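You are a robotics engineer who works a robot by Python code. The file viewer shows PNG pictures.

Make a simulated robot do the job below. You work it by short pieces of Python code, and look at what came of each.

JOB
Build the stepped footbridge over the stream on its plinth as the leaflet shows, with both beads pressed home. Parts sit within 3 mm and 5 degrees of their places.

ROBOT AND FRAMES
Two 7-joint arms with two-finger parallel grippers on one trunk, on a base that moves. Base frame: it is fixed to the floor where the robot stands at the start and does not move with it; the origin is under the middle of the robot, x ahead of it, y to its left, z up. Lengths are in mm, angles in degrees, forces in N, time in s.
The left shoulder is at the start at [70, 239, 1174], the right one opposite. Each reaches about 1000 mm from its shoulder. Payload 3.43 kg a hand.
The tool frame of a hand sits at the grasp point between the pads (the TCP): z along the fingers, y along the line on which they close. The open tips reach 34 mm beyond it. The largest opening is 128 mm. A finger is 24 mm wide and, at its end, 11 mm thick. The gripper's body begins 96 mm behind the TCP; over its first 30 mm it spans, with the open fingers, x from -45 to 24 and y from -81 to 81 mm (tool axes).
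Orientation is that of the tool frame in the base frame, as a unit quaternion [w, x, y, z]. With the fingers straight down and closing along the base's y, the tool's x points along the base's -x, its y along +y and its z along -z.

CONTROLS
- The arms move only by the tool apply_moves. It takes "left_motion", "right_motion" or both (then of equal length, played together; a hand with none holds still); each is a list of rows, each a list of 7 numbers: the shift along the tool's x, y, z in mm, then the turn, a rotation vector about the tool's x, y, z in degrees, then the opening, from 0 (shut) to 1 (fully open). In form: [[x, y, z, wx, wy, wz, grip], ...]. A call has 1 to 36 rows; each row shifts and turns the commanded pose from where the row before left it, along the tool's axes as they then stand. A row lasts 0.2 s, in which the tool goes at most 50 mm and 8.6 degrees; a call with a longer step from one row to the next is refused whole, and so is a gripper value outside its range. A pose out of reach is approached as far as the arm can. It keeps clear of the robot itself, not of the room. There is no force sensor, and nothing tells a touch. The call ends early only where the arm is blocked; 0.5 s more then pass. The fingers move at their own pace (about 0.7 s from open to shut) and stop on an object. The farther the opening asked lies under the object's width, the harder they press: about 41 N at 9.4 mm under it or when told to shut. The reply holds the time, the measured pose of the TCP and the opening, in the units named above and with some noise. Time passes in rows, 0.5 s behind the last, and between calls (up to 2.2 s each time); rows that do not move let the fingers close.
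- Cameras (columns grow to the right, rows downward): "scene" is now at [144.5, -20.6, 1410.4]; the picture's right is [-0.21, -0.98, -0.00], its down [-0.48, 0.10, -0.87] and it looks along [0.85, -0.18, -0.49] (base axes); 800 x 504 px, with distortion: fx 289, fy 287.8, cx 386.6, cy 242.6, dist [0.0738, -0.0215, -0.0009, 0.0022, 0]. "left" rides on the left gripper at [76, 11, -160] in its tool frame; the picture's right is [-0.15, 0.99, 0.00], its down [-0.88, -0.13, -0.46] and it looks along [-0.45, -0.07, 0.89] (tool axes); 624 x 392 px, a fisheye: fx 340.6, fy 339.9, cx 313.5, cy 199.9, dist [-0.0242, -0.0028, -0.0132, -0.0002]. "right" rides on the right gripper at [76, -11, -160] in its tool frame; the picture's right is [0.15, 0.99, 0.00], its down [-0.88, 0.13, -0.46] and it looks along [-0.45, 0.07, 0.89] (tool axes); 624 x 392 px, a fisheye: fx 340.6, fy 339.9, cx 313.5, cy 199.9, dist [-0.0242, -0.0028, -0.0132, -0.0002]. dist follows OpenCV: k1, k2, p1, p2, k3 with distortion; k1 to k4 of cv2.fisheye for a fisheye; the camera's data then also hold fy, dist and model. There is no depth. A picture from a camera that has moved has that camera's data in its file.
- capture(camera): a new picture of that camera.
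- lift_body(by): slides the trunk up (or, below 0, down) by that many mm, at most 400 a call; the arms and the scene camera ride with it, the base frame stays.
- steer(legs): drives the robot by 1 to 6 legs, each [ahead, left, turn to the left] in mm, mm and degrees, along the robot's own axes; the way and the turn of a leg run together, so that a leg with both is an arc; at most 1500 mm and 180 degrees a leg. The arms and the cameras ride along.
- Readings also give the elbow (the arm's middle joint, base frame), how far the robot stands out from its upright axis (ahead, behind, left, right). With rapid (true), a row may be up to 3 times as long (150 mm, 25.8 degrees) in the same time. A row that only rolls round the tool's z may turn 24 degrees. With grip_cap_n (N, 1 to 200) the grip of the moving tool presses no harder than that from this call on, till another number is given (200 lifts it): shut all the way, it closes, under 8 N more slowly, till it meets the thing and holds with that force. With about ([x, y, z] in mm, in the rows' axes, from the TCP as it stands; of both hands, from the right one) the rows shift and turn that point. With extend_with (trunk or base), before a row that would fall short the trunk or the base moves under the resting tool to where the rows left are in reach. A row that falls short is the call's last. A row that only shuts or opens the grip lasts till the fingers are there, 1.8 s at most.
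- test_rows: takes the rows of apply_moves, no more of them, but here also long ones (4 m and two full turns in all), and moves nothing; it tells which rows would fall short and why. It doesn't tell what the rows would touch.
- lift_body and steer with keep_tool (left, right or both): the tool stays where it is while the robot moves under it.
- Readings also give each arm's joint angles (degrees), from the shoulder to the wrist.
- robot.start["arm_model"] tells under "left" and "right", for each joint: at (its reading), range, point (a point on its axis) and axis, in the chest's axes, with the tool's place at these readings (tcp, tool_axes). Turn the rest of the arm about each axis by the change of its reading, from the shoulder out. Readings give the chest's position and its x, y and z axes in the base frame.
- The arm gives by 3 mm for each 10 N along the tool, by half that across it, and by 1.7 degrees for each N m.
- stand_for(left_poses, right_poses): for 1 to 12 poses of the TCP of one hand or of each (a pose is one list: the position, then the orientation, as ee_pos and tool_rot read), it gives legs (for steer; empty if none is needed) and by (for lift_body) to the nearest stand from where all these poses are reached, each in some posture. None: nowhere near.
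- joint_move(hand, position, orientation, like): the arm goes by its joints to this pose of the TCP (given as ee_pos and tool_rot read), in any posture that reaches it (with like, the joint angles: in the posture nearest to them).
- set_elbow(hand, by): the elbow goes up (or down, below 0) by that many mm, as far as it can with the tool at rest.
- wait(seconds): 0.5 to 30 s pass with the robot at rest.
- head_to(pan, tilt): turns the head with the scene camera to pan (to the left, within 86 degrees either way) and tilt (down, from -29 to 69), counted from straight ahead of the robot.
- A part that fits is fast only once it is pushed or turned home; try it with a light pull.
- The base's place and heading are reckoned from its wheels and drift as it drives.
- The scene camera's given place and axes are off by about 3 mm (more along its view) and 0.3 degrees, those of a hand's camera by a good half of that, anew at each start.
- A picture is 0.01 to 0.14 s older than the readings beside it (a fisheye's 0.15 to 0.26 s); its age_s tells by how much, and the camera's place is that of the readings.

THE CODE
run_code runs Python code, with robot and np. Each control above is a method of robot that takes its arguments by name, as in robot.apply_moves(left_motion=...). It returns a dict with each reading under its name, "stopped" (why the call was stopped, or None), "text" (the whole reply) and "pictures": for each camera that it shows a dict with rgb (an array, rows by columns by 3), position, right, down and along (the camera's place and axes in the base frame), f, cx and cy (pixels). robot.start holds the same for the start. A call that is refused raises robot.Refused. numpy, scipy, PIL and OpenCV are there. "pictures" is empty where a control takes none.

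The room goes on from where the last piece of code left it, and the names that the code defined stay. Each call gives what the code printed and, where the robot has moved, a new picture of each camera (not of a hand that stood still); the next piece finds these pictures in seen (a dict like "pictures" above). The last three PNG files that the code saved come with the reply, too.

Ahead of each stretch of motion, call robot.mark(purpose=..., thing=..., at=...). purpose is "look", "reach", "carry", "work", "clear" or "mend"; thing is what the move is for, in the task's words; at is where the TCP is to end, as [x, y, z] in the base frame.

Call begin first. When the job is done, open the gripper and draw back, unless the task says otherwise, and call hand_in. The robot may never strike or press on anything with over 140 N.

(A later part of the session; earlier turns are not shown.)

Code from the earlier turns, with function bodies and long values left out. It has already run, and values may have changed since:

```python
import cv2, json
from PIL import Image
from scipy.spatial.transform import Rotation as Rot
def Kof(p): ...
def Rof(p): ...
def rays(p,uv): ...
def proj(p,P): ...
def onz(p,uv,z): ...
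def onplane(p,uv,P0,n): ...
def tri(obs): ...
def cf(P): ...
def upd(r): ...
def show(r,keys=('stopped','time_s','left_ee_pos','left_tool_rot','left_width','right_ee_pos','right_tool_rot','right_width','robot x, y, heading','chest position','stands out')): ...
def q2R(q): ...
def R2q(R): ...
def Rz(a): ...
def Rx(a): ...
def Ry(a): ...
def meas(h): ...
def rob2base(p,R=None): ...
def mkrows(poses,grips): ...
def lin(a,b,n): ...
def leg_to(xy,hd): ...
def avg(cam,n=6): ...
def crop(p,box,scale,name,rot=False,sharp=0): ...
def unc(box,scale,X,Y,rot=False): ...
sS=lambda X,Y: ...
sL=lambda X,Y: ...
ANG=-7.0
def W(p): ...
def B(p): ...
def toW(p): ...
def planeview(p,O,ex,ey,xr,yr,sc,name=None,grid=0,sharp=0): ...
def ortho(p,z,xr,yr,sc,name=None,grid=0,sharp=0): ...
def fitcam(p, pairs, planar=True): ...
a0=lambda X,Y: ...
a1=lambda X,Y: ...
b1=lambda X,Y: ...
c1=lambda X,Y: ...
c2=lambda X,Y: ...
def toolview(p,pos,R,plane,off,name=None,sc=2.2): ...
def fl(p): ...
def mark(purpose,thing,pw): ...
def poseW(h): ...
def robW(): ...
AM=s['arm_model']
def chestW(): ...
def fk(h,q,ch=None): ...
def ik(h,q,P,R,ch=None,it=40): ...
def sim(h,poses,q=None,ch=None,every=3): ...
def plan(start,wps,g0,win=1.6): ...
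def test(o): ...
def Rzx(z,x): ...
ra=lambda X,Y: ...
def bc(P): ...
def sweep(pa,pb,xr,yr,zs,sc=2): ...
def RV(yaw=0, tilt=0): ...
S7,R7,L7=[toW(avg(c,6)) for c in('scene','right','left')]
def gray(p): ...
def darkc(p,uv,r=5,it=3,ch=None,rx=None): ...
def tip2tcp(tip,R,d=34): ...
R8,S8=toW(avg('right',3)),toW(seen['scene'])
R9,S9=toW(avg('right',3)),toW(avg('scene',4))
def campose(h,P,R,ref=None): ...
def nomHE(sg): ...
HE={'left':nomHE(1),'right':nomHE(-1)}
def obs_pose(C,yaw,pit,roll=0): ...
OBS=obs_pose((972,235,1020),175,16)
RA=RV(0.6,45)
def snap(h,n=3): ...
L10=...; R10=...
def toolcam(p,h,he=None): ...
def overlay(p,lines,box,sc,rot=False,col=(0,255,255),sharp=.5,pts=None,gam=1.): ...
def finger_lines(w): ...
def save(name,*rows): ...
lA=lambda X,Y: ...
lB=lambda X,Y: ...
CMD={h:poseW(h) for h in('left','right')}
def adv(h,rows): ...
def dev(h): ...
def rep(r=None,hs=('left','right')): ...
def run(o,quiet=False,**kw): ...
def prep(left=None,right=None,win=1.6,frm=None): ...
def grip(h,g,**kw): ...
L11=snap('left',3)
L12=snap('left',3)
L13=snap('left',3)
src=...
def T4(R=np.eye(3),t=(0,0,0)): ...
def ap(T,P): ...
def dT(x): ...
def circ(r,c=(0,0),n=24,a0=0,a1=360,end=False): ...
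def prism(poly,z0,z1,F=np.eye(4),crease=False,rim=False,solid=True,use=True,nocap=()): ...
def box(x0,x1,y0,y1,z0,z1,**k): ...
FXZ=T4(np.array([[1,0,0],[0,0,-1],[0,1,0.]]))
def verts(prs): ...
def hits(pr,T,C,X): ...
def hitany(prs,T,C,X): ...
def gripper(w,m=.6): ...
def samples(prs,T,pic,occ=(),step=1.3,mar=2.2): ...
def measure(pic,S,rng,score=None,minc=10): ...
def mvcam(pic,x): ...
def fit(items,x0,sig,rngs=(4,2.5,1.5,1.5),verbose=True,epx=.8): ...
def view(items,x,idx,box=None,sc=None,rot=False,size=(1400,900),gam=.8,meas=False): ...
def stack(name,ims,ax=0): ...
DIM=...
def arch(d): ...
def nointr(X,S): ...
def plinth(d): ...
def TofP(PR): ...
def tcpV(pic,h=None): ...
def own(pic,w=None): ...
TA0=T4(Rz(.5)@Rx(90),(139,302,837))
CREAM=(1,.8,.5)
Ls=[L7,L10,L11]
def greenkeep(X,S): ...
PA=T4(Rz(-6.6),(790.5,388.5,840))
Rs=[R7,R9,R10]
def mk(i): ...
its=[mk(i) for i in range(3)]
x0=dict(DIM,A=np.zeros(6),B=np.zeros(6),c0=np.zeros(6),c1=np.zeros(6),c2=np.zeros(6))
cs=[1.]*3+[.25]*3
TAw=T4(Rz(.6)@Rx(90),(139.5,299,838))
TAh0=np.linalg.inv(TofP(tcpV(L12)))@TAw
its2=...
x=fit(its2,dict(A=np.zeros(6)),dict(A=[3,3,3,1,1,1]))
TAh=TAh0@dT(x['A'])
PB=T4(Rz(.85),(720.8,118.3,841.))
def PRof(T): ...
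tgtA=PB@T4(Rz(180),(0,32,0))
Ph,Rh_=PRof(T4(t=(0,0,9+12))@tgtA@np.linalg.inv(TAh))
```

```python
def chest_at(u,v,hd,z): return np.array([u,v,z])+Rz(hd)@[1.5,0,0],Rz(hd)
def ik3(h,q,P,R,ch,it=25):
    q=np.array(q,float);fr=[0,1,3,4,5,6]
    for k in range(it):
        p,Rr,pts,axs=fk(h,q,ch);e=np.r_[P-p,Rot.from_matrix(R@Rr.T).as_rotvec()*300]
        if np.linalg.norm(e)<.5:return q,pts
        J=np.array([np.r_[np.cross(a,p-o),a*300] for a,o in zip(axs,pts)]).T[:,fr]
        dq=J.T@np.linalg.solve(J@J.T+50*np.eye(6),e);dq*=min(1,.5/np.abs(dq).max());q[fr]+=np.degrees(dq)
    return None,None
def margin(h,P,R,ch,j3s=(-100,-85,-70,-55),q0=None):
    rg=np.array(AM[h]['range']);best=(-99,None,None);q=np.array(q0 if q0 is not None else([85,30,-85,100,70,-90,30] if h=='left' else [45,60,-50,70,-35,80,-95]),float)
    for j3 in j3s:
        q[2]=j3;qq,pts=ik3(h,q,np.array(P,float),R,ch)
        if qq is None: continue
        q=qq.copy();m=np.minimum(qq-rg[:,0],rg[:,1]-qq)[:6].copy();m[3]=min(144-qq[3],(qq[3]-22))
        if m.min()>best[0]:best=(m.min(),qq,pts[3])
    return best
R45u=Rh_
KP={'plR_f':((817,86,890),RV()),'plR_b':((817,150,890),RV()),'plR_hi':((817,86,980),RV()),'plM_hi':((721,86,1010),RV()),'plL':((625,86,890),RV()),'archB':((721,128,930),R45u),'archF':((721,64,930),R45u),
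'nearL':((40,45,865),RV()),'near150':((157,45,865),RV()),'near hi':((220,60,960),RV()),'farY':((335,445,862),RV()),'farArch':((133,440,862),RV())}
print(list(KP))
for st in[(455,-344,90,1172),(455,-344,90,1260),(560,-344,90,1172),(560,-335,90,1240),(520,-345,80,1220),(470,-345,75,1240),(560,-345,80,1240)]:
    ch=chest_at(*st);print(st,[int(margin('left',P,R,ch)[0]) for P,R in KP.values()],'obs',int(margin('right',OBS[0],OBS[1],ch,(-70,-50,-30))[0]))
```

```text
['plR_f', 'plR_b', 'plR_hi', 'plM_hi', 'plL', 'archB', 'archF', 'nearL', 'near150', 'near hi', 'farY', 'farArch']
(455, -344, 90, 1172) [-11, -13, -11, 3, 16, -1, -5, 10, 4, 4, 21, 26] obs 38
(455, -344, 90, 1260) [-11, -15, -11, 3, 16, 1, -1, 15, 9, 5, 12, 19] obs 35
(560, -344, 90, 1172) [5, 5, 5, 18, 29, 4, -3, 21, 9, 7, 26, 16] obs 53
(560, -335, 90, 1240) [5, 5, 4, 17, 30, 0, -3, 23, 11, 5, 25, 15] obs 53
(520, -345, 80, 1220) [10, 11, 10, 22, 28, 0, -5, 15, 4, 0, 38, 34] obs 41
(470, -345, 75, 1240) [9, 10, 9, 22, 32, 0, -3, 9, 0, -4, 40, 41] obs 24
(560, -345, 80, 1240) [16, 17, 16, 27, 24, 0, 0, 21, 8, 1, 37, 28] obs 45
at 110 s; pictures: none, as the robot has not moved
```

```python
import time
t_=time.time()
J3=(-70,-85,-100,-115,-130)
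KP['archH']=((721,60,912),Rzx((0,1,0),(0,0,-1)))
print(list(KP))
for st in[(560,-345,80,1200),(600,-345,80,1200),(600,-345,85,1200),(600,-380,80,1200),(600,-400,90,1200),(640,-380,80,1200),(560,-380,70,1200),(600,-345,70,1200),(640,-450,90,1200)]:
    ch=chest_at(*st);ms=[margin('left',P,R,ch,J3) for P,R in KP.values()]
    print(st,[int(m[0]) for m in ms],'obs',int(margin('right',OBS[0],OBS[1],ch,(-70,-50,-30))[0]),ms[5][1].round(),ms[5][2].round())
print(time.time()-t_)
```

```text
['plR_f', 'plR_b', 'plR_hi', 'plM_hi', 'plL', 'archB', 'archF', 'nearL', 'near150', 'near hi', 'farY', 'farArch', 'archH']
(560, -345, 80, 1200) [16, 17, 16, 28, 23, 14, 7, 19, 6, 1, 37, 31, 16] obs 47 [  99.   -8. -115.  119.   56.  -98.  -37.] [ 497.  157. 1253.]
(600, -345, 80, 1200) [20, 22, 20, 29, 18, 13, 9, 24, 10, 4, 37, 26, 21] obs 52 [  97.   -3. -115.  126.   54. -101.  -36.] [ 503.  170. 1243.]
(600, -345, 85, 1200) [16, 16, 15, 27, 22, 15, 7, 25, 12, 6, 32, 17, 19] obs 55 [  98.   -8. -115.  123.   53.  -98.  -39.] [ 490.  151. 1251.]
(600, -380, 80, 1200) [21, 22, 21, 34, 23, 16, 11, 28, 15, 9, 26, 5, 23] obs 45 [  97.   -0. -115.  123.   51.  -98.  -42.] [ 479.  142. 1242.]
(600, -400, 90, 1200) [10, 9, 10, 23, 34, 14, 9, 35, 22, 18, -99, -99, 20] obs 50 [  99.   -8. -115.  114.   51.  -90.  -49.] [ 450.   83. 1253.]
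(640, -380, 80, 1200) [27, 27, 27, 29, 19, 15, 8, 34, 19, 12, 24, -99, 21] obs 49 [ 112.   -5. -130.  128.   55.  -82.  -27.] [ 546.  111. 1342.]
(560, -380, 70, 1200) [28, 29, 28, 31, 20, 17, 8, 21, 8, 2, 37, 29, 20] obs 26 [ 112.   -5. -130.  123.   62.  -83.  -25.] [ 553.  120. 1341.]
(600, -345, 70, 1200) [32, 34, 32, 21, 10, 11, 5, 23, 7, 0, 38, 37, 21] obs 43 [ 112.   -5. -130.  132.   61.  -87.  -18.] [ 594.  155. 1340.]
(640, -450, 90, 1200) [15, 13, 16, 28, 34, 22, 19, 39, 34, 30, -99, -99, 24] obs 40 [  98.   -0. -115.  113.   47.  -86.  -56.] [ 431.   43. 1245.]
3.2162067890167236
at 110 s; pictures: none, as the robot has not moved
```

```python
mark('carry','the first arch',Ph)
r=run(prep(left=[dict(p=CMD['left'][0]+[0,25,28],v=25)]))
r=upd(robot.steer(legs=[leg_to(B([580,-368,0]),80+ANG)],keep_tool='right'))
CMD={h:poseW(h) for h in('left','right')};rep(r);print(robW())
R14,L14,S14=snap('right',5),snap('left',3),snap('scene',3)
def fitplinth(pic,T0,occ=(),sig=(5,5,4,.6,.6,1.5),rngs=(10,6,3,1.5,1.5)):
    it=[lambda x:(pic,plinth(DIM),T0@dT(x['B']),list(occ),dict(minc=6))]
    x=fit(it,dict(B=np.zeros(6)),dict(B=sig),rngs=rngs);return T0@dT(x['B']),it,x
def ps_(T): return np.r_[T[:3,3],Rot.from_matrix(T[:3,:3]).as_euler('xyz',degrees=True)]
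PR_,it,x=fitplinth(R14,PB,[own(R14)]);print(ps_(PR_))
stack('a.png',[view(it,x,[0],size=(900,600))]);
```

```text
left [139.02 240.54 934.1 ] w 2.1 dev [ 0.06 -0.91 -0.43 -0.4  -0.1  -0.21] elb [-164.  -81. 1113.] [ 72.  66. -82. 136.  36. -75.  76.] t 111.5 chest 1172.9
left [368.85 263.41 933.  ] w 2.1 dev [0. 0. 0. 0. 0. 0.] elb [  19.   -1. 1113.] [ 72.  66. -82. 136.  36. -75.  76.] t 115.0 chest 1171.9
right [841.42 253.94 899.3 ] w 3.4 dev [0. 0. 0. 0. 0. 0.] elb [1137. -101.  987.] [ 54.  41. -58.  75. -44.  69. -84.] t 115.0 chest 1171.9
[ 582.33 -363.44   80.1 ]
  edges [(560, -0.01, 0.13)]
[720.56 119.62 842.63   0.06   0.18   0.75]
at 118 s; pictures: scene, left, a.png
```

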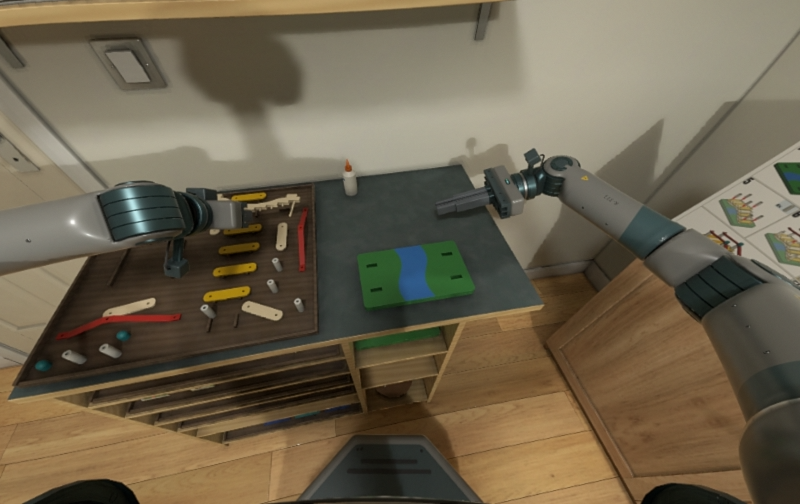

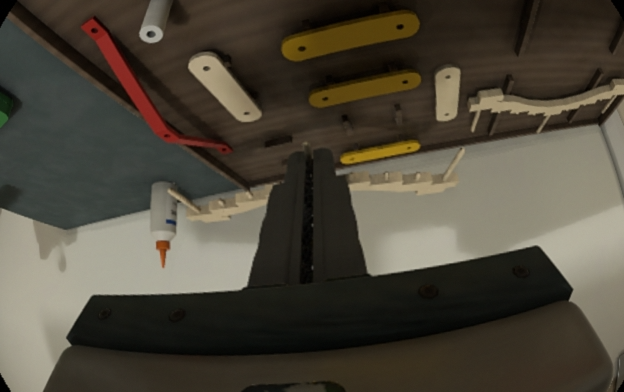

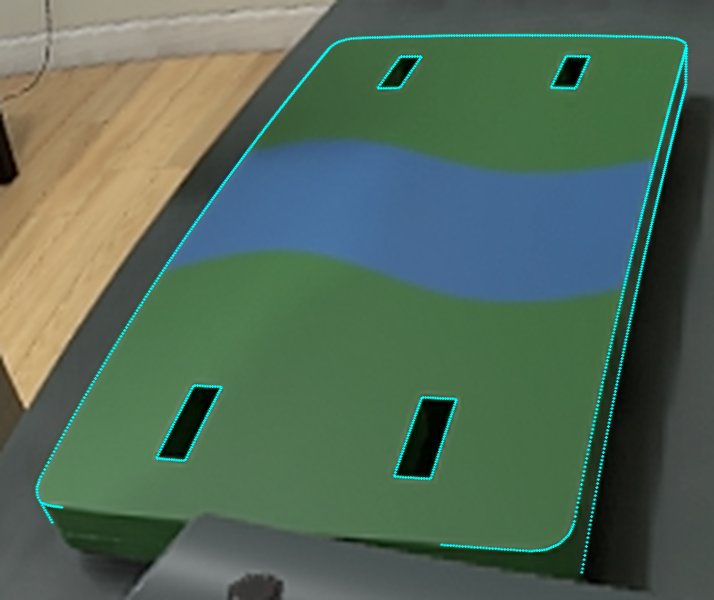

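```python
PB=T4(Rz(.75),(720.6,119.3,841.5))
tgtA=PB@T4(Rz(180),(0,32,0))
Ph,Rh_=PRof(T4(t=(0,0,9+11))@tgtA@np.linalg.inv(TAh))
R0_=CMD['left'][1];Rq=Rh_@Rz(-180)
o=prep(left=[dict(p=(395,245,990),R=R0_@Rz(18),v=30),dict(p=(460,215,1025),R=Rz(-5)@Rq@Rz(55)),dict(p=(610,160,1025),R=Rq@Rz(135)),dict(p=Ph+[-10,0,42],R=Rh_),dict(p=Ph,v=14)],win=2.5)
sim('left',o['left'][0],every=5)
mark('carry','the first arch',Ph)
if test(o): r=run(o)
```

```text
0 [369. 263. 933.] q [ 72.  66. -82. 135.  36. -75.  76.] e 0.0 elb [  18.    2. 1112.] wr [ 342.  100. 1101.]
5 [ 416.  235. 1001.] q [ 84.  59. -84. 141.  45. -88.  54.] e 0.0 elb [  56.   51. 1150.] wr [ 393.   71. 1169.]
10 [ 491.  204. 1025.] q [  95.   42.  -91.  143.   50. -101.   31.] e 0.0 elb [ 155.  123. 1198.] wr [ 482.   38. 1193.]
15 [ 568.  175. 1025.] q [ 102.   26.  -99.  139.   57. -104.    8.] e 0.0 elb [ 268.  158. 1250.] wr [ 566.   10. 1193.]
20 [ 649.  148. 1010.] q [ 106.   10. -104.  133.   61. -102.  -20.] e 0.0 elb [ 384.  160. 1282.] wr [ 651.  -19. 1177.]
25 [716. 129. 967.] q [ 105.   -2. -109.  124.   61.  -99.  -42.] e 0.2 elb [ 472.  147. 1273.] wr [ 718.  -39. 1134.]
28 [721. 129. 944.] q [ 103.   -3. -111.  123.   58.  -98.  -41.] e 0.0 elb [ 482.  148. 1255.] wr [ 724.  -39. 1110.]
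28 rows: every row is in reach
left [722.47 128.1  944.7 ] w 2.1 dev [ 1.17 -0.81  0.51  0.01  0.05 -0.23] elb [ 497.  135. 1291.] [ 108.   -5. -115.  124.   61.  -93.  -37.] t 125.2 chest 1170.0
at 125 s; pictures: scene, left
```

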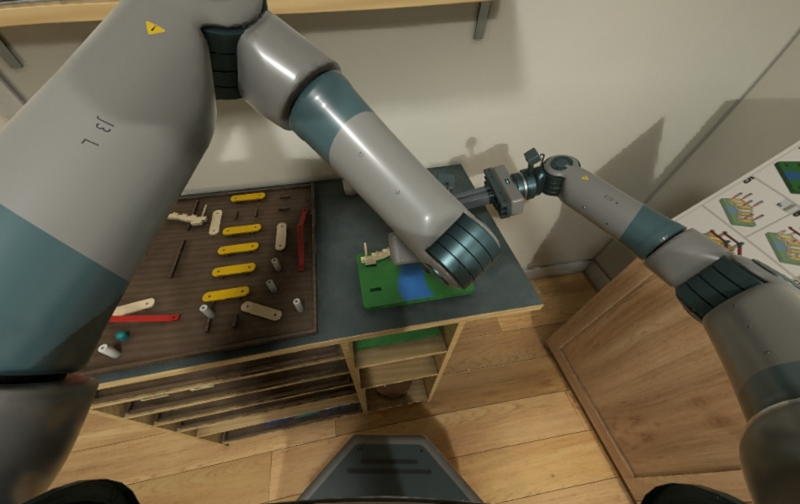

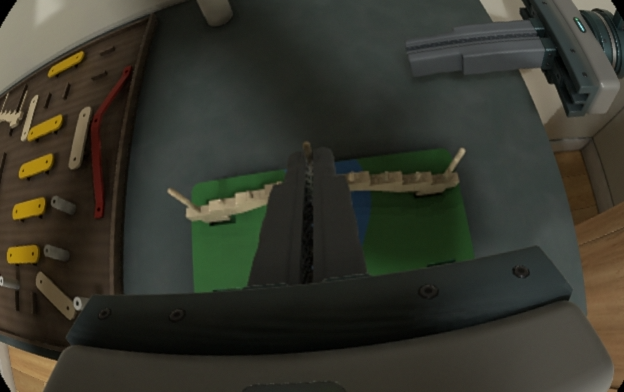

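```python
def cam_in_plinth(pic,occ,T=None,rngs=(10,6,3,1.5,1.5),quiet=False):
    T=PB if T is None else T
    it=[lambda x:(mvcam(pic,x['c']),plinth(DIM),T,occ(mvcam(pic,x['c'])),dict(minc=6))]
    x=fit(it,dict(c=np.zeros(6)),dict(c=[3,3,3,.4,.4,.4]),rngs=rngs,verbose=not quiet);return x['c']
def arch_state(Th,tgt,fixed=(),n=4,show='a.png',held=True,T0=None):
    L,R=snap('left',n),snap('right',n)
    def TA(x): return (TofP(tcpV(mvcam(L,x['cl'])))@Th if held else T0)@dT(x['A'])
    fx=[(arch(DIM),T,0) for T in fixed];ar=arch(DIM);pl=plinth(DIM)
    def lg(x): return (gripper(L['w'],1.5),TofP(tcpV(mvcam(L,x['cl']))),0)
    cl=lambda x:mvcam(L,x['cl']);cr=lambda x:mvcam(R,x['cr'])
    above=lambda X,S:nointr(X,S)
    its=[lambda x:(cl(x),pl,PB,[own(cl(x)),(ar,TA(x),0)]+fx,dict(minc=6)),
         lambda x:(cr(x),pl,PB,[own(cr(x)),(ar,TA(x),0),lg(x)]+fx,dict(minc=6)),
         lambda x:(cl(x),ar,TA(x),[own(cl(x)),(pl,PB,0)]+[(a,T,150) for a,T,_ in fx],dict(score=(1,.3,.4),keep=nointr)),
         lambda x:(cr(x),ar,TA(x),[own(cr(x)),lg(x),(pl,PB,0)]+[(a,T,150) for a,T,_ in fx],dict(score=(1,.3,.4),keep=nointr))]
    x0=dict(cl=np.zeros(6),cr=np.zeros(6),A=np.zeros(6));cs=[3,3,3,.5,.5,.5]
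    x=fit(its[:2],x0,dict(cl=cs,cr=cs),rngs=(8,4,2),verbose=False)
    x=fit(its,x,dict(cl=cs,cr=cs,A=[1.5,1.5,1.5,2,1,2]),rngs=(4,2.5,1.5,1.5))
    T=TA(x);E=np.linalg.inv(PB)@T@np.linalg.inv(tgt)@PB;print('cl',x['cl'],'cr',x['cr'],'A',x['A'],'sd',x['sd']['A'])
    for sx in(-1,1):
        a=np.array([sx*88,0,-9.]);print(' tenon at u',int(ap(tgt,a)[0]),'offset',(ap(T,a)-ap(tgt,a))@PB[:3,:3])
    print(' angles',Rot.from_matrix(E[:3,:3]).as_rotvec(degrees=True))
    if show: stack(show,[view(its,x,[0,2],box=(150,130,490,280),size=(1500,700)),view(its,x,[1,3],size=(1500,900))])
    return T,x,L,R
T,x,L15,R15=arch_state(TAh,tgtA)
```

```text
edges [(254, -0.04, 0.21), (449, -0.03, 0.19), (342, 0.09, 0.3), (327, 0.2, 0.44)]
cl [-1.59  1.01 -1.92 -0.04 -0.01 -0.21] cr [-0.21 -0.75 -1.61 -0.09 -0.2  -0.05] A [-0.02 -0.05 -0.05  0.08 -0.1   0.07] sd [0.08 0.09 0.19 0.13 0.13 0.06]
 tenon at u 808 offset [-0.59 -0.31 17.4 ]
 tenon at u 632 offset [-0.58  0.44 18.37]
 angles [-0.35  0.32 -0.24]
at 130 s; pictures: a.png
```

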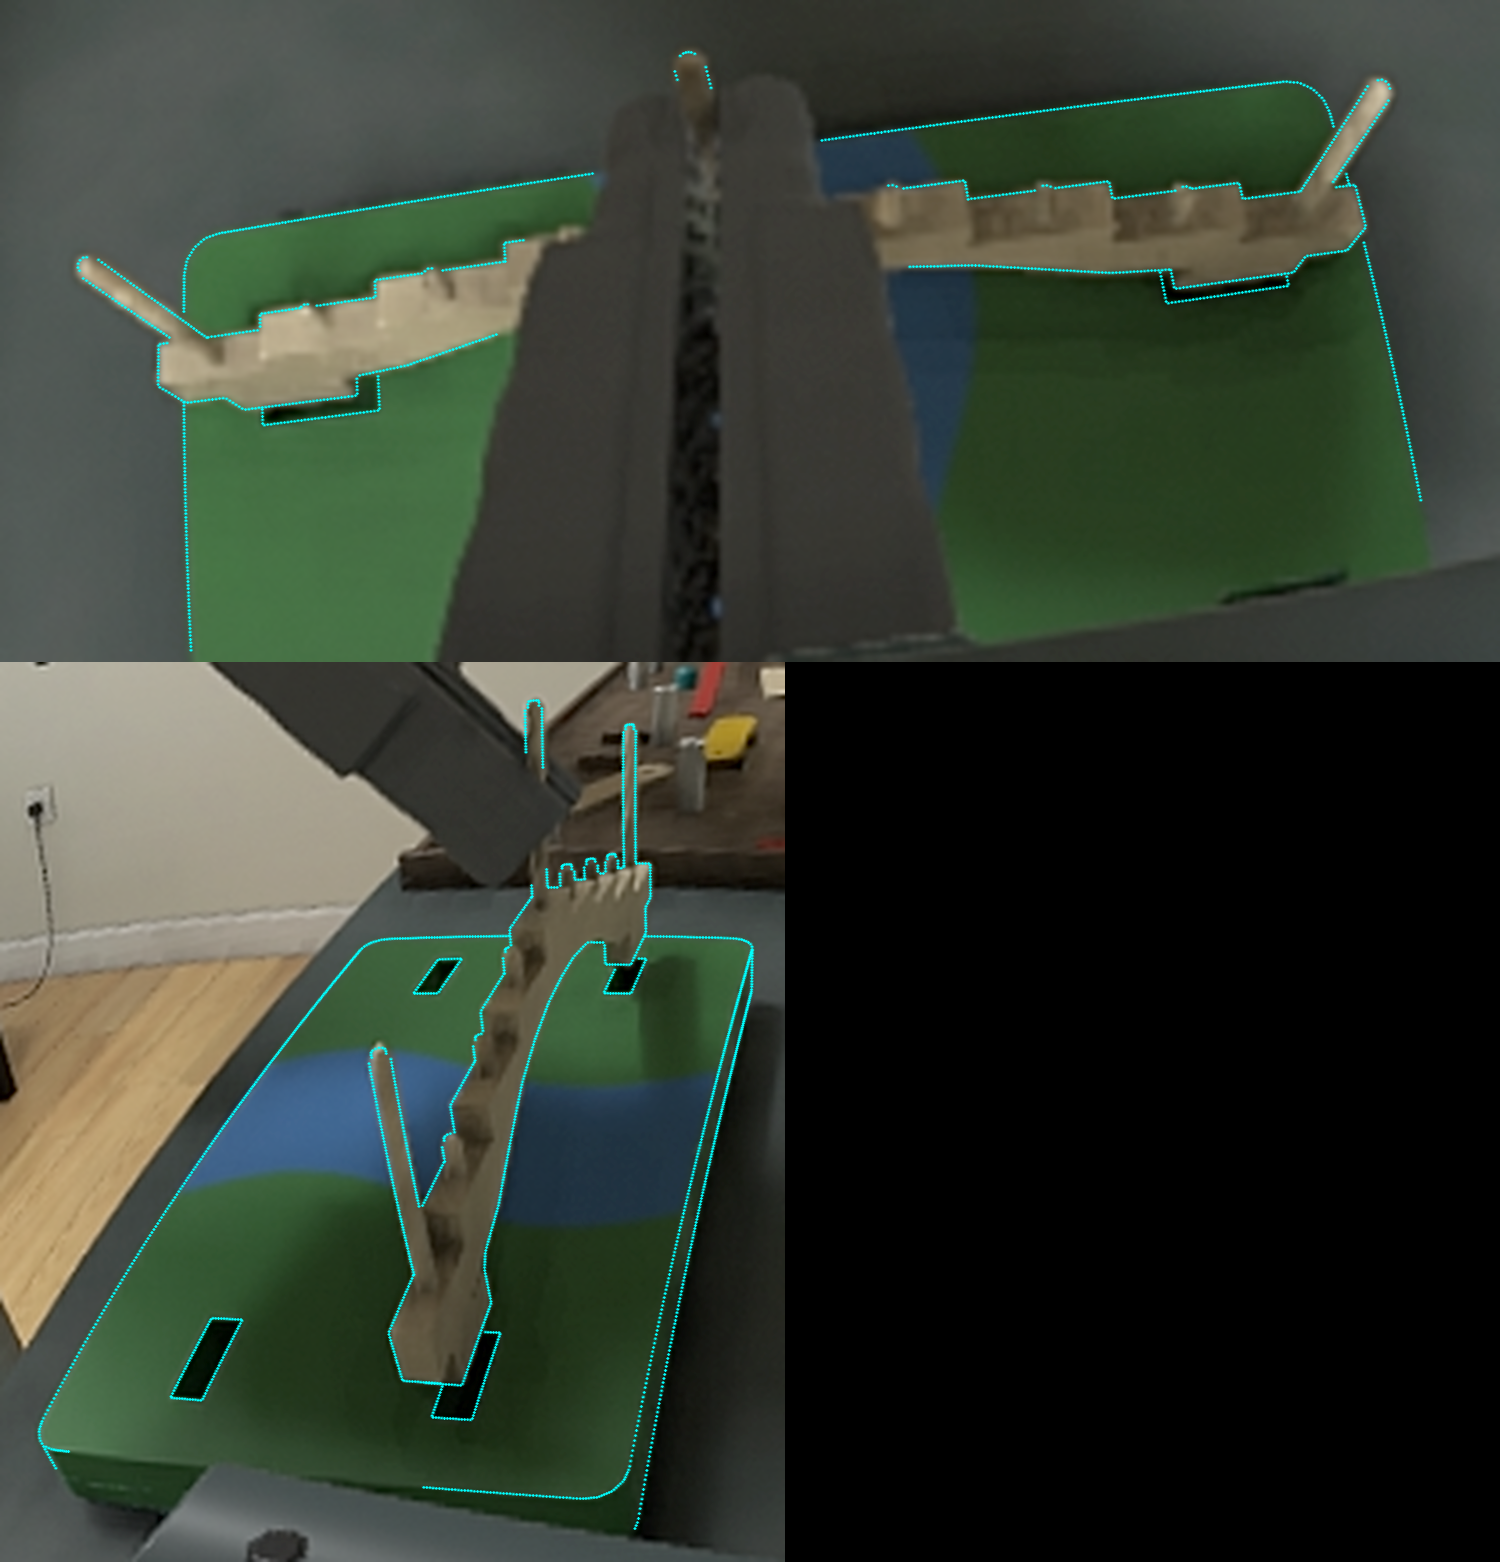

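```python
def corr(h,T,Tgoal):
    return PRof(Tgoal@np.linalg.inv(T)@TofP(CMD[h]))
up=lambda z:T4(t=(0,0,z))
P_,R_=corr('left',T,up(10.8)@tgtA)
mark('carry','the first arch',P_)
r=run(prep(left=[dict(p=P_,R=R_,v=4)],win=1))
T,x,L16,R16=arch_state(TAh,tgtA,n=3)
```

```text
left [722.53 127.61 936.8 ] w 2.1 dev [ 1.06 -0.68 -0.18 -0.09  0.42 -0.36] elb [ 500.  133. 1290.] [ 108.   -6. -116.  124.   60.  -94.  -36.] t 131.2 chest 1170.0
  edges [(214, -0.02, 0.19), (438, -0.04, 0.2), (345, 0.06, 0.29), (339, 0.2, 0.43)]
cl [-2.2   0.78 -2.7  -0.24 -0.04 -0.07] cr [-0.21 -0.79 -1.59 -0.07 -0.17 -0.06] A [-0.   -0.11 -0.03  0.01 -0.1   0.08] sd [0.08 0.09 0.2  0.13 0.14 0.06]
 tenon at u 808 offset [-1.07 -0.64 10.99]
 tenon at u 632 offset [-1.07  0.15 11.81]
 angles [ 0.08  0.27 -0.26]
at 133 s; pictures: scene, left, a.png
```

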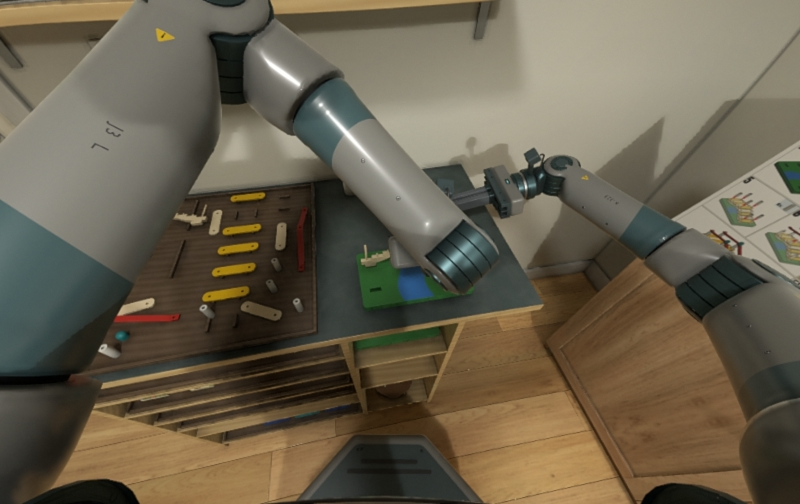

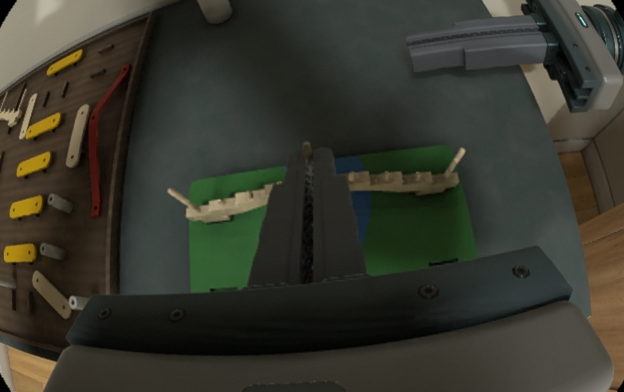

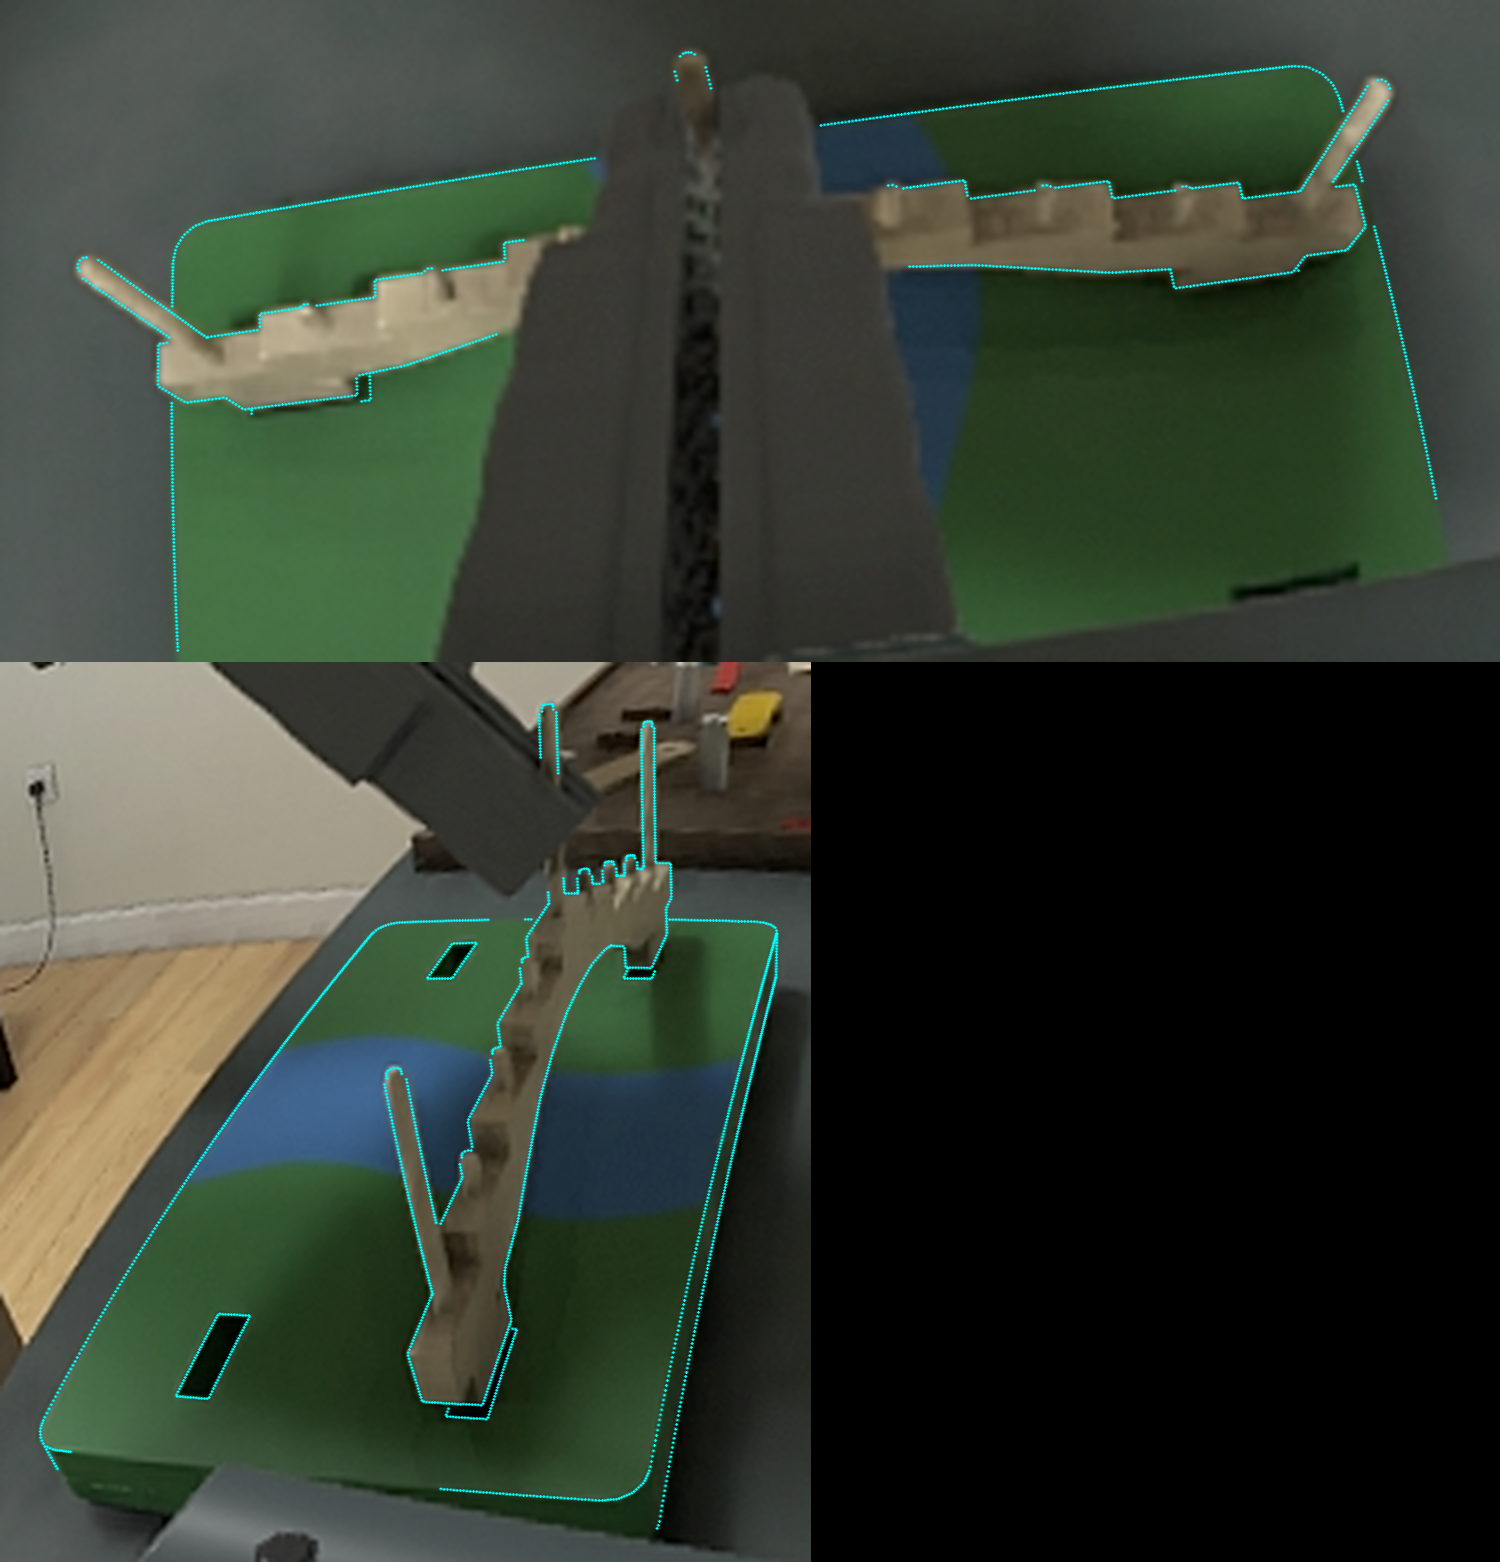

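```python
P_,R_=corr('left',T,up(10.4)@tgtA)
print('cmd step',P_-CMD['left'][0])
r=run(prep(left=[dict(p=P_,R=R_,v=2)],win=.6))
T,x,L17,R17=arch_state(TAh,tgtA,n=3,show=None)
```

```text
cmd step [ 0.73  0.39 -0.96]
left [722.85 128.35 937.  ] w 2.1 dev [ 0.65 -0.32  0.98  0.02  0.23  0.07] elb [ 497.  137. 1285.] [ 107.   -6. -116.  124.   60.  -94.  -36.] t 136.5 chest 1170.0
  edges [(197, -0.0, 0.2), (405, -0.04, 0.19), (344, 0.03, 0.29), (327, 0.21, 0.45)]
cl [-1.03  1.5  -2.72 -0.33  0.11 -0.02] cr [-0.1  -0.85 -1.44 -0.01 -0.14 -0.08] A [-0.01 -0.13 -0.03 -0.04 -0.01  0.02] sd [0.08 0.09 0.2  0.13 0.14 0.06]
 tenon at u 808 offset [ 0.82  0.82 10.63]
 tenon at u 632 offset [ 0.82  0.06 10.16]
 angles [-0.15 -0.15  0.25]
at 138 s; pictures: scene
```

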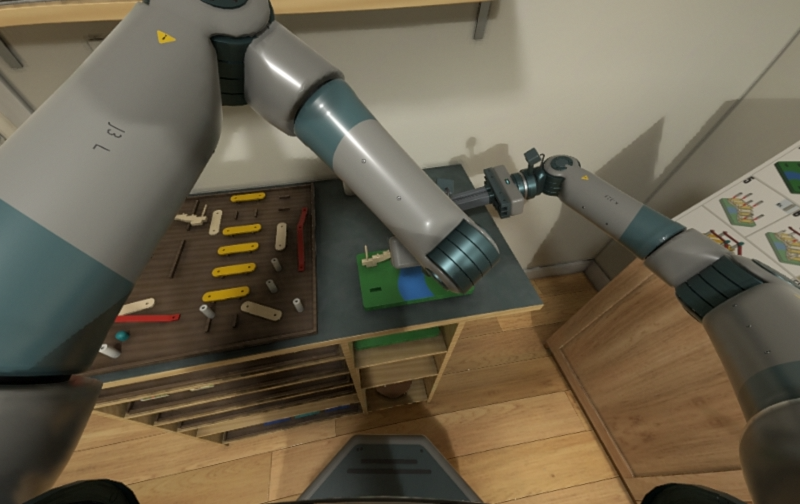

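```python
P_,R_=corr('left',T,up(10.2)@tgtA)
print('cmd step',P_-CMD['left'][0])
r=run(prep(left=[dict(p=P_,R=R_,v=2)],win=.6))
T,x,L18,R18=arch_state(TAh,tgtA,n=3,show=None)
```

```text
cmd step [-0.66 -0.69 -0.26]
left [722.85 128.35 934.7 ] w 2.1 dev [ 1.31  0.37 -1.06 -0.01 -0.05 -0.01] elb [ 499.  136. 1283.] [ 107.   -6. -116.  124.   60.  -94.  -35.] t 141.7 chest 1170.0
  edges [(201, 0.01, 0.21), (423, -0.04, 0.2), (345, 0.03, 0.29), (331, 0.2, 0.45)]
cl [-1.84  0.51 -2.14 -0.36  0.03 -0.2 ] cr [-0.16 -0.79 -1.48 -0.04 -0.17 -0.06] A [-0.03 -0.11  0.   -0.01 -0.06  0.03] sd [0.08 0.09 0.2  0.13 0.14 0.06]
 tenon at u 808 offset [-0.59  0.38 10.55]
 tenon at u 632 offset [-0.59 -0.3  10.13]
 angles [ 0.25 -0.14  0.22]
at 144 s; pictures: scene
```

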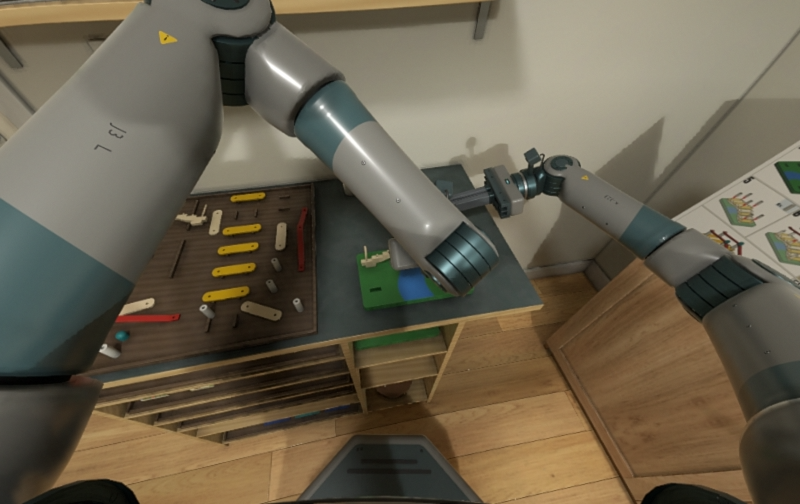

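```python
# best estimate of arch pose for the present command (mean of the four readings)
def about(P,rv): return T4(t=P)@T4(Rot.from_rotvec(rv,degrees=True).as_matrix())@T4(t=-np.array(P,float))
cA=ap(tgtA,[0,0,-9.])
Tm=T4(t=(-0.29,-0.15,10.1))@about(cA,[0.05,0,0])@tgtA
HA=np.linalg.inv(TofP(CMD['left']))@Tm     # arch in the commanded tool frame
def cmd_for(Tpart,H): return PRof(Tpart@np.linalg.inv(H))
a=cmd_for(up(9.6)@about(cA,[0,.4,0])@tgtA,HA);b=cmd_for(up(7.0)@about(cA,[0,.4,0])@tgtA,HA)
r=run(prep(left=[dict(p=a[0],R=a[1],t=1),dict(p=b[0],R=b[1],v=.8)],win=.5))
T,x,L19,R19=arch_state(TAh,tgtA,n=3)
```

```text
left [723.88 128.17 933.4 ] w 2.1 dev [ 1.4  -0.04  0.73  0.26  0.13  0.14] elb [ 504.  134. 1282.] [ 107.   -6. -116.  124.   60.  -94.  -36.] t 147.8 chest 1170.0
  edges [(220, 0.02, 0.21), (403, -0.02, 0.18), (293, 0.01, 0.28), (285, 0.24, 0.49)]
cl [-2.84  0.94 -2.35 -0.43 -0.06 -0.12] cr [ 0.04 -0.84 -1.18  0.04 -0.15 -0.08] A [ 0.03 -0.21 -0.04 -0.17 -0.11 -0.06] sd [0.09 0.12 0.21 0.17 0.15 0.06]
 tenon at u 808 offset [-0.24  0.41  6.56]
 tenon at u 632 offset [-0.23  0.05  7.78]
 angles [0.34 0.4  0.12]
at 150 s; pictures: scene, left, a.png
```

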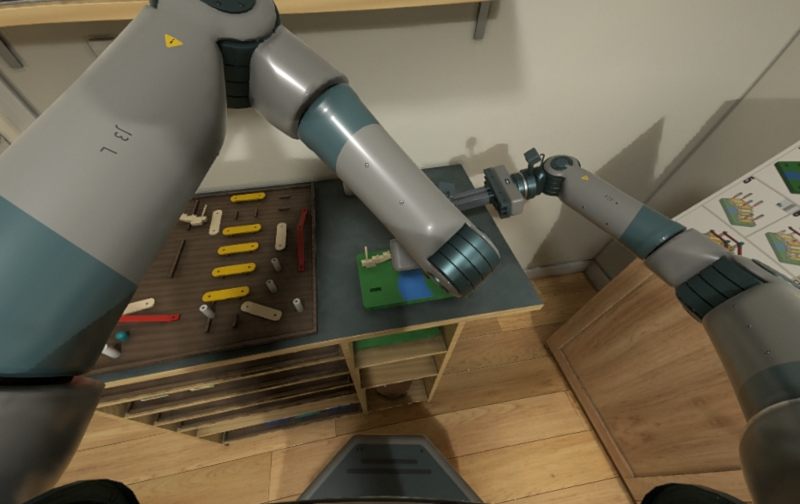

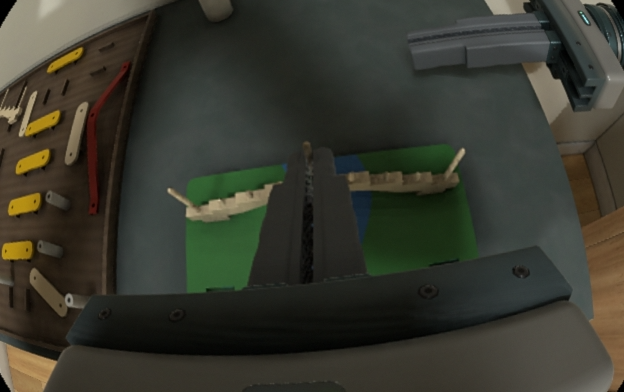

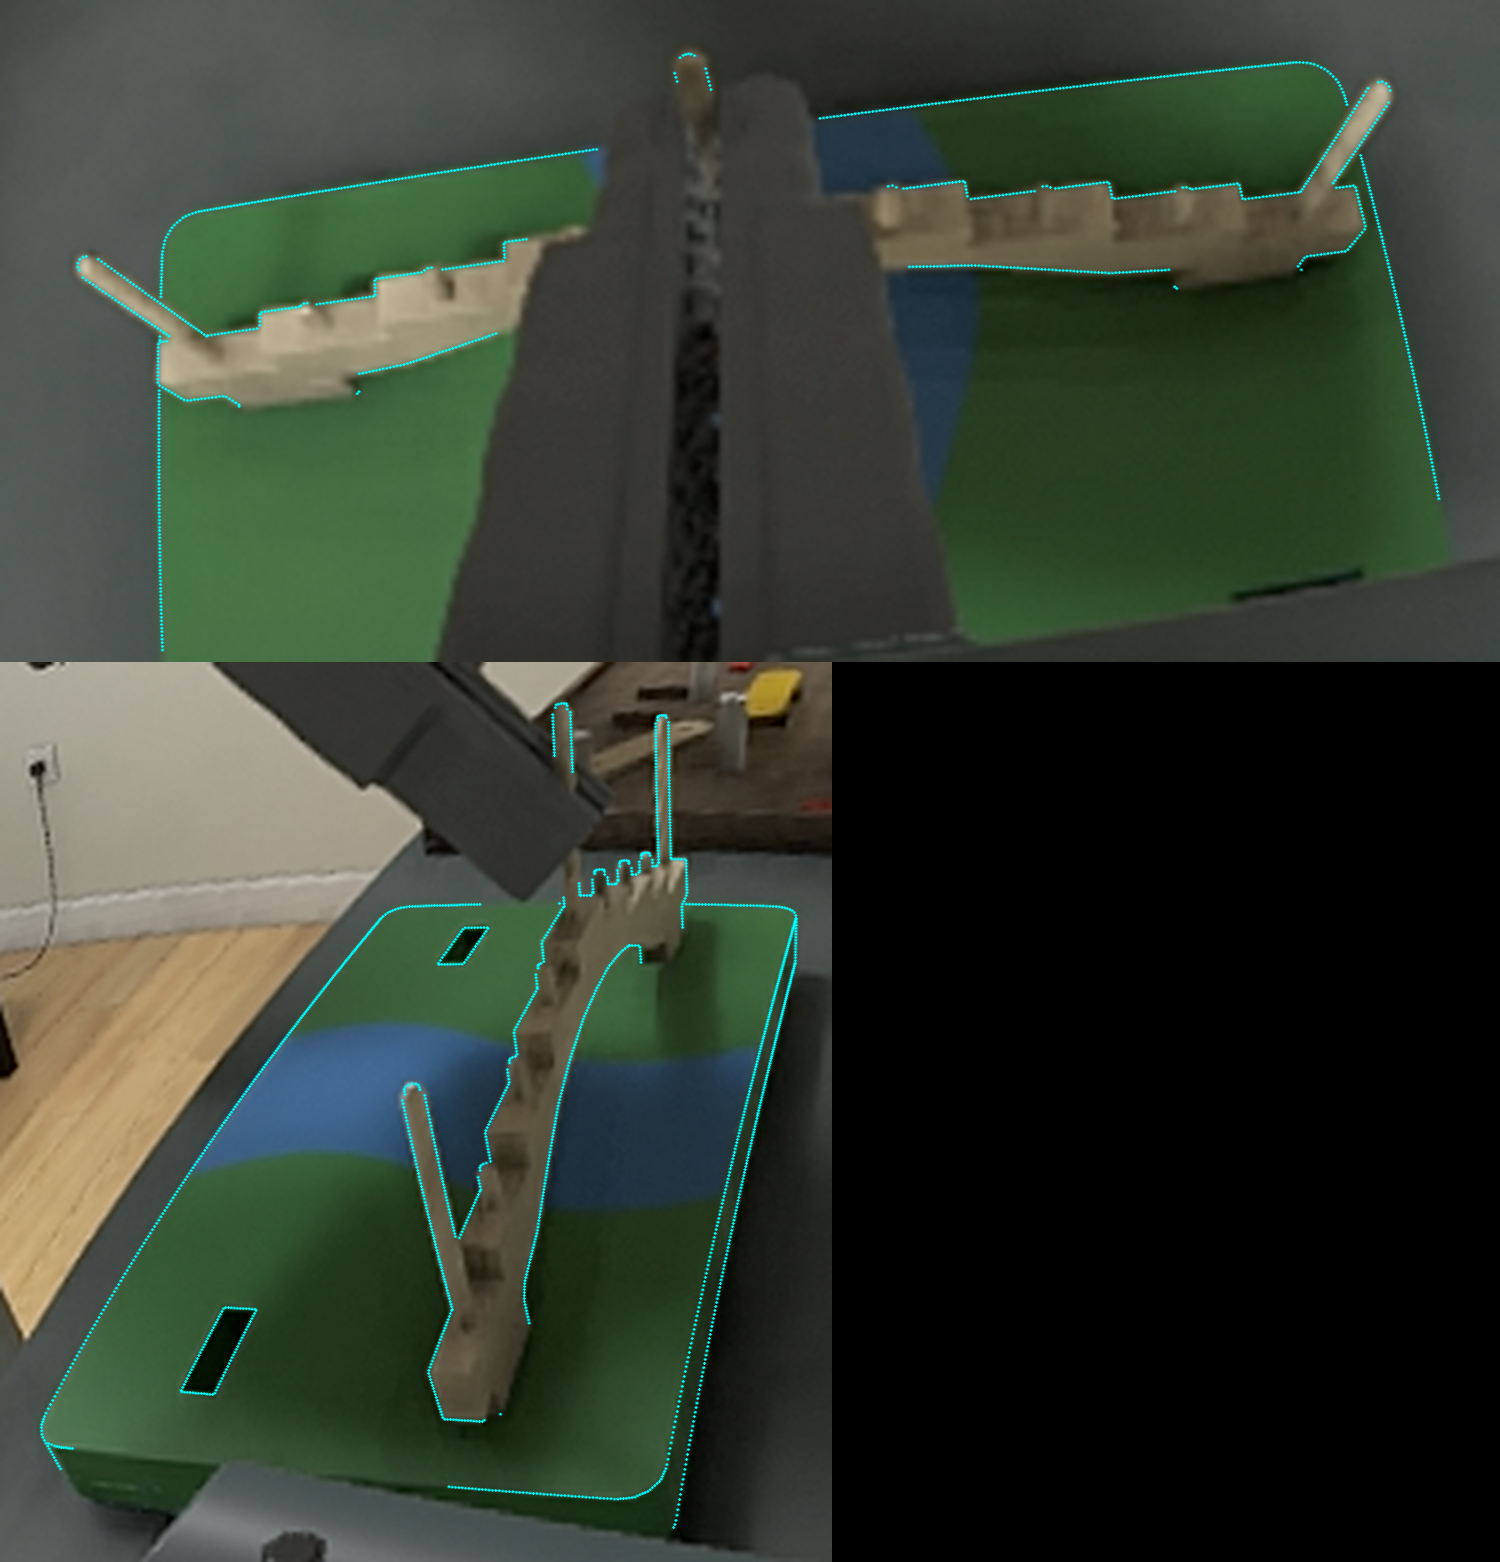

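```python
b=cmd_for(up(-1.3)@tgtA,HA)
mark('work','the first arch',b[0])
r=run(prep(left=[dict(p=b[0],R=b[1],v=2.5)],win=.8))
T,x,L20,R20=arch_state(TAh,tgtA,n=3,show=None)
```

```text
left [723.01 127.87 925.3 ] w 2.1 dev [ 1.18 -0.35  0.92  0.27  0.31  0.23] elb [ 506.  135. 1277.] [ 106.   -6. -117.  124.   59.  -94.  -35.] t 151.4 chest 1170.1
  edges [(232, -0.0, 0.21), (393, -0.03, 0.18), (278, 0.0, 0.25), (276, 0.18, 0.44)]
cl [-1.08  1.85 -1.64 -0.45  0.05 -0.08] cr [-0.04 -0.75 -1.3   0.01 -0.14 -0.08] A [ 0.04 -0.29 -0.07 -0.25 -0.06 -0.1 ] sd [0.09 0.13 0.2  0.18 0.15 0.07]
 tenon at u 808 offset [-0.07  0.54  0.35]
 tenon at u 632 offset [-0.07  0.36  0.58]
 angles [0.45 0.08 0.06]
at 153 s; pictures: scene, left
```

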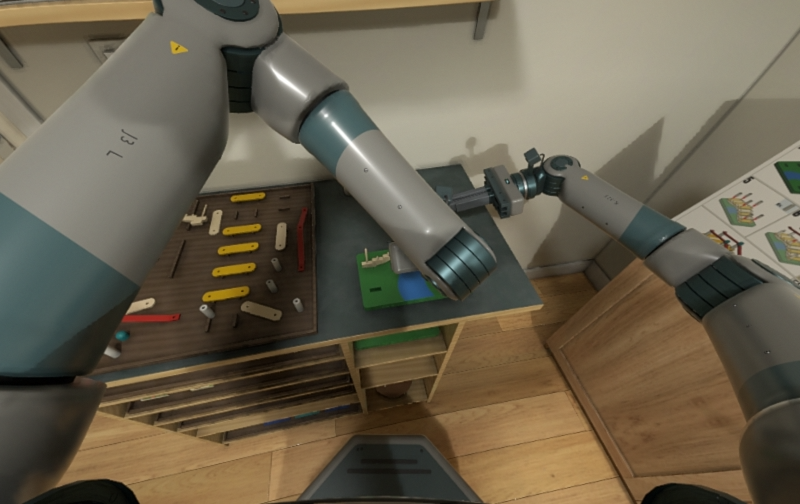

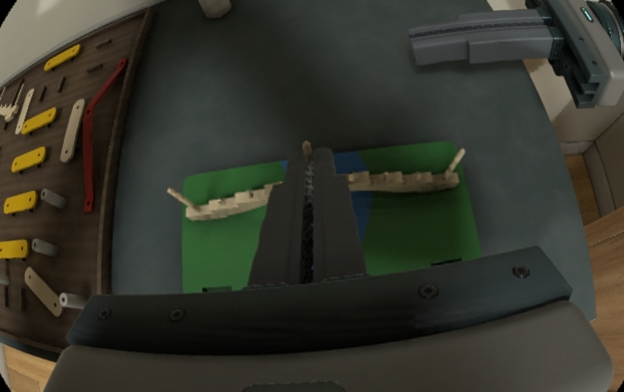

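```python
mark('clear','the first arch',CMD['left'][0])
grip('left',.16)
p,R=CMD['left']
PIN2=np.array([131,432,837.])
R2_=RV(0.6,0)
G2=tip2tcp(PIN2+[0,0,-8.5],R2_)
Rm=Rzx((0,.3,-.95),(-1,0,0))
o=prep(left=[dict(p=p-R[:,2]*35+[0,0,12],v=22),dict(p=(640,120,1010),R=Rzx((0,.6,-.8),(-.55,.6,.5))),dict(p=(380,250,975),R=Rm,g=.25),dict(p=G2+[8,-25,42],R=R2_),dict(p=G2+[0,0,28],v=16)],win=2.2)
q=sim('left',o['left'][0],every=4);test(o)
RH=Rzx((0,1,0),(0,0,-1))
o2=prep(left=[dict(p=G2+[0,-8,40],v=20),dict(p=(300,330,950),R=RV(0,20)),dict(p=(600,150,1000),R=RV(0,70)),dict(p=(721,61,985),R=RH),dict(p=(721,61,906),v=25)],frm=(G2,R2_))
sim('left',o2['left'][0],q=q,every=3);
```

```text
left [722.63 127.62 925.1 ] w 20.4 dev [ 0.81 -0.59  0.72  0.27  0.38  0.08] elb [ 503.  135. 1272.] [ 106.   -6. -117.  124.   59.  -94.  -35.] t 154.2 chest 1169.9
0 [722. 128. 924.] q [ 106.   -6. -117.  123.   58.  -93.  -35.] e 0.1 elb [ 502.  138. 1272.] wr [ 724.  -40. 1090.]
4 [708. 107. 969.] q [ 109.   -4. -111.  128.   65.  -96.  -30.] e 0.0 elb [ 485.  135. 1301.] wr [ 711.  -58. 1139.]
8 [ 628.  127. 1006.] q [ 109.   14. -104.  135.   70.  -95.  -12.] e 0.0 elb [ 356.  154. 1303.] wr [ 631.  -12. 1197.]
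12 [491. 194. 990.] q [ 106.   40. -103.  133.   72.  -88.  -10.] e 0.0 elb [ 168.  120. 1258.] wr [ 501.   92. 1202.]
16 [364. 261. 970.] q [ 103.   58. -103.  119.   79.  -81.  -11.] e 0.0 elb [  62.   51. 1221.] wr [ 368.  194. 1196.]
20 [282. 314. 946.] q [ 100.   60. -103.  104.   83.  -81.    1.] e 0.0 elb [  50.   41. 1206.] wr [ 296.  271. 1178.]
24 [199. 368. 922.] q [  97.   58. -103.   82.   90.  -82.   11.] e 0.0 elb [  59.   51. 1193.] wr [ 210.  352. 1157.]
28 [135. 421. 897.] q [  92.   51. -102.   54.   97.  -82.   12.] e 0.0 elb [  99.   87. 1174.] wr [ 135.  421. 1133.]
30 [131. 432. 891.] q [  91.   49. -102.   49.   98.  -82.    9.] e 0.1 elb [ 113.   97. 1169.] wr [ 131.  432. 1127.]
30 rows: every row is in reach
0 [131. 432. 862.] q [  88.   49. -102.   48.   98.  -80.    9.] e 0.0 elb [ 116.   99. 1155.] wr [ 131.  432. 1099.]
3 [142. 419. 903.] q [  93.   53. -102.   58.   96.  -81.   15.] e 0.0 elb [  92.   81. 1178.] wr [ 142.  413. 1139.]
6 [246. 360. 935.] q [  98.   61. -103.   95.   84.  -74.   45.] e 0.0 elb [  44.   35. 1197.] wr [ 246.  304. 1164.]
9 [358. 295. 960.] q [ 100.   60. -104.  122.   62.  -75.   77.] e 0.1 elb [  51.   42. 1205.] wr [ 358.  179. 1165.]
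12 [470. 228. 978.] q [  96.   44. -105.  141.   39.  -95.  109.] e 0.1 elb [ 143.  116. 1199.] wr [ 470.   52. 1135.]
14 [544. 184. 991.] q [  96.   24. -112.  144.   31. -115.  127.] e 9.9 elb [ 281.  167. 1203.] wr [ 548.  -16. 1105.]
15 [581. 161. 997.] q [ 108.    7. -126.  144.   39. -115.  150.] e 3.4 elb [ 406.  157. 1285.] wr [ 583.  -54. 1089.]
17 [653. 111. 993.] q [ 115.  -21. -133.  138.   55. -115.  172.] e 19.4 elb [ 598.   74. 1312.] wr [ 653. -120. 1041.]
18 [686.  87. 989.] q [ 112.  -23. -132.  133.   59. -115.  172.] e 59.2 elb [ 609.   72. 1297.] wr [ 679. -120. 1028.]
19 [714.  66. 981.] q [ 109.  -23. -133.  129.   61. -115.  172.] e 110.4 elb [ 610.   79. 1277.] wr [ 698. -112. 1012.]
20 [721.  61. 960.] q [ 105.  -23. -135.  126.   60. -115.  172.] e 133.2 elb [ 610.   86. 1247.] wr [ 700. -109.  986.]
21 [721.  61. 936.] q [ 100.  -23. -138.  124.   58. -115.  172.] e 143.8 elb [ 610.   92. 1214.] wr [ 697. -108.  956.]
22 [721.  61. 914.] q [  96.  -23. -141.  122.   56. -115.  172.] e 151.6 elb [ 609.   95. 1186.] wr [ 693. -109.  929.]
23 [721.  61. 906.] q [  95.  -23. -142.  121.   55. -115.  172.] e 154.0 elb [ 609.   96. 1176.] wr [ 692. -109.  920.]
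at 155 s; pictures: scene, left
```

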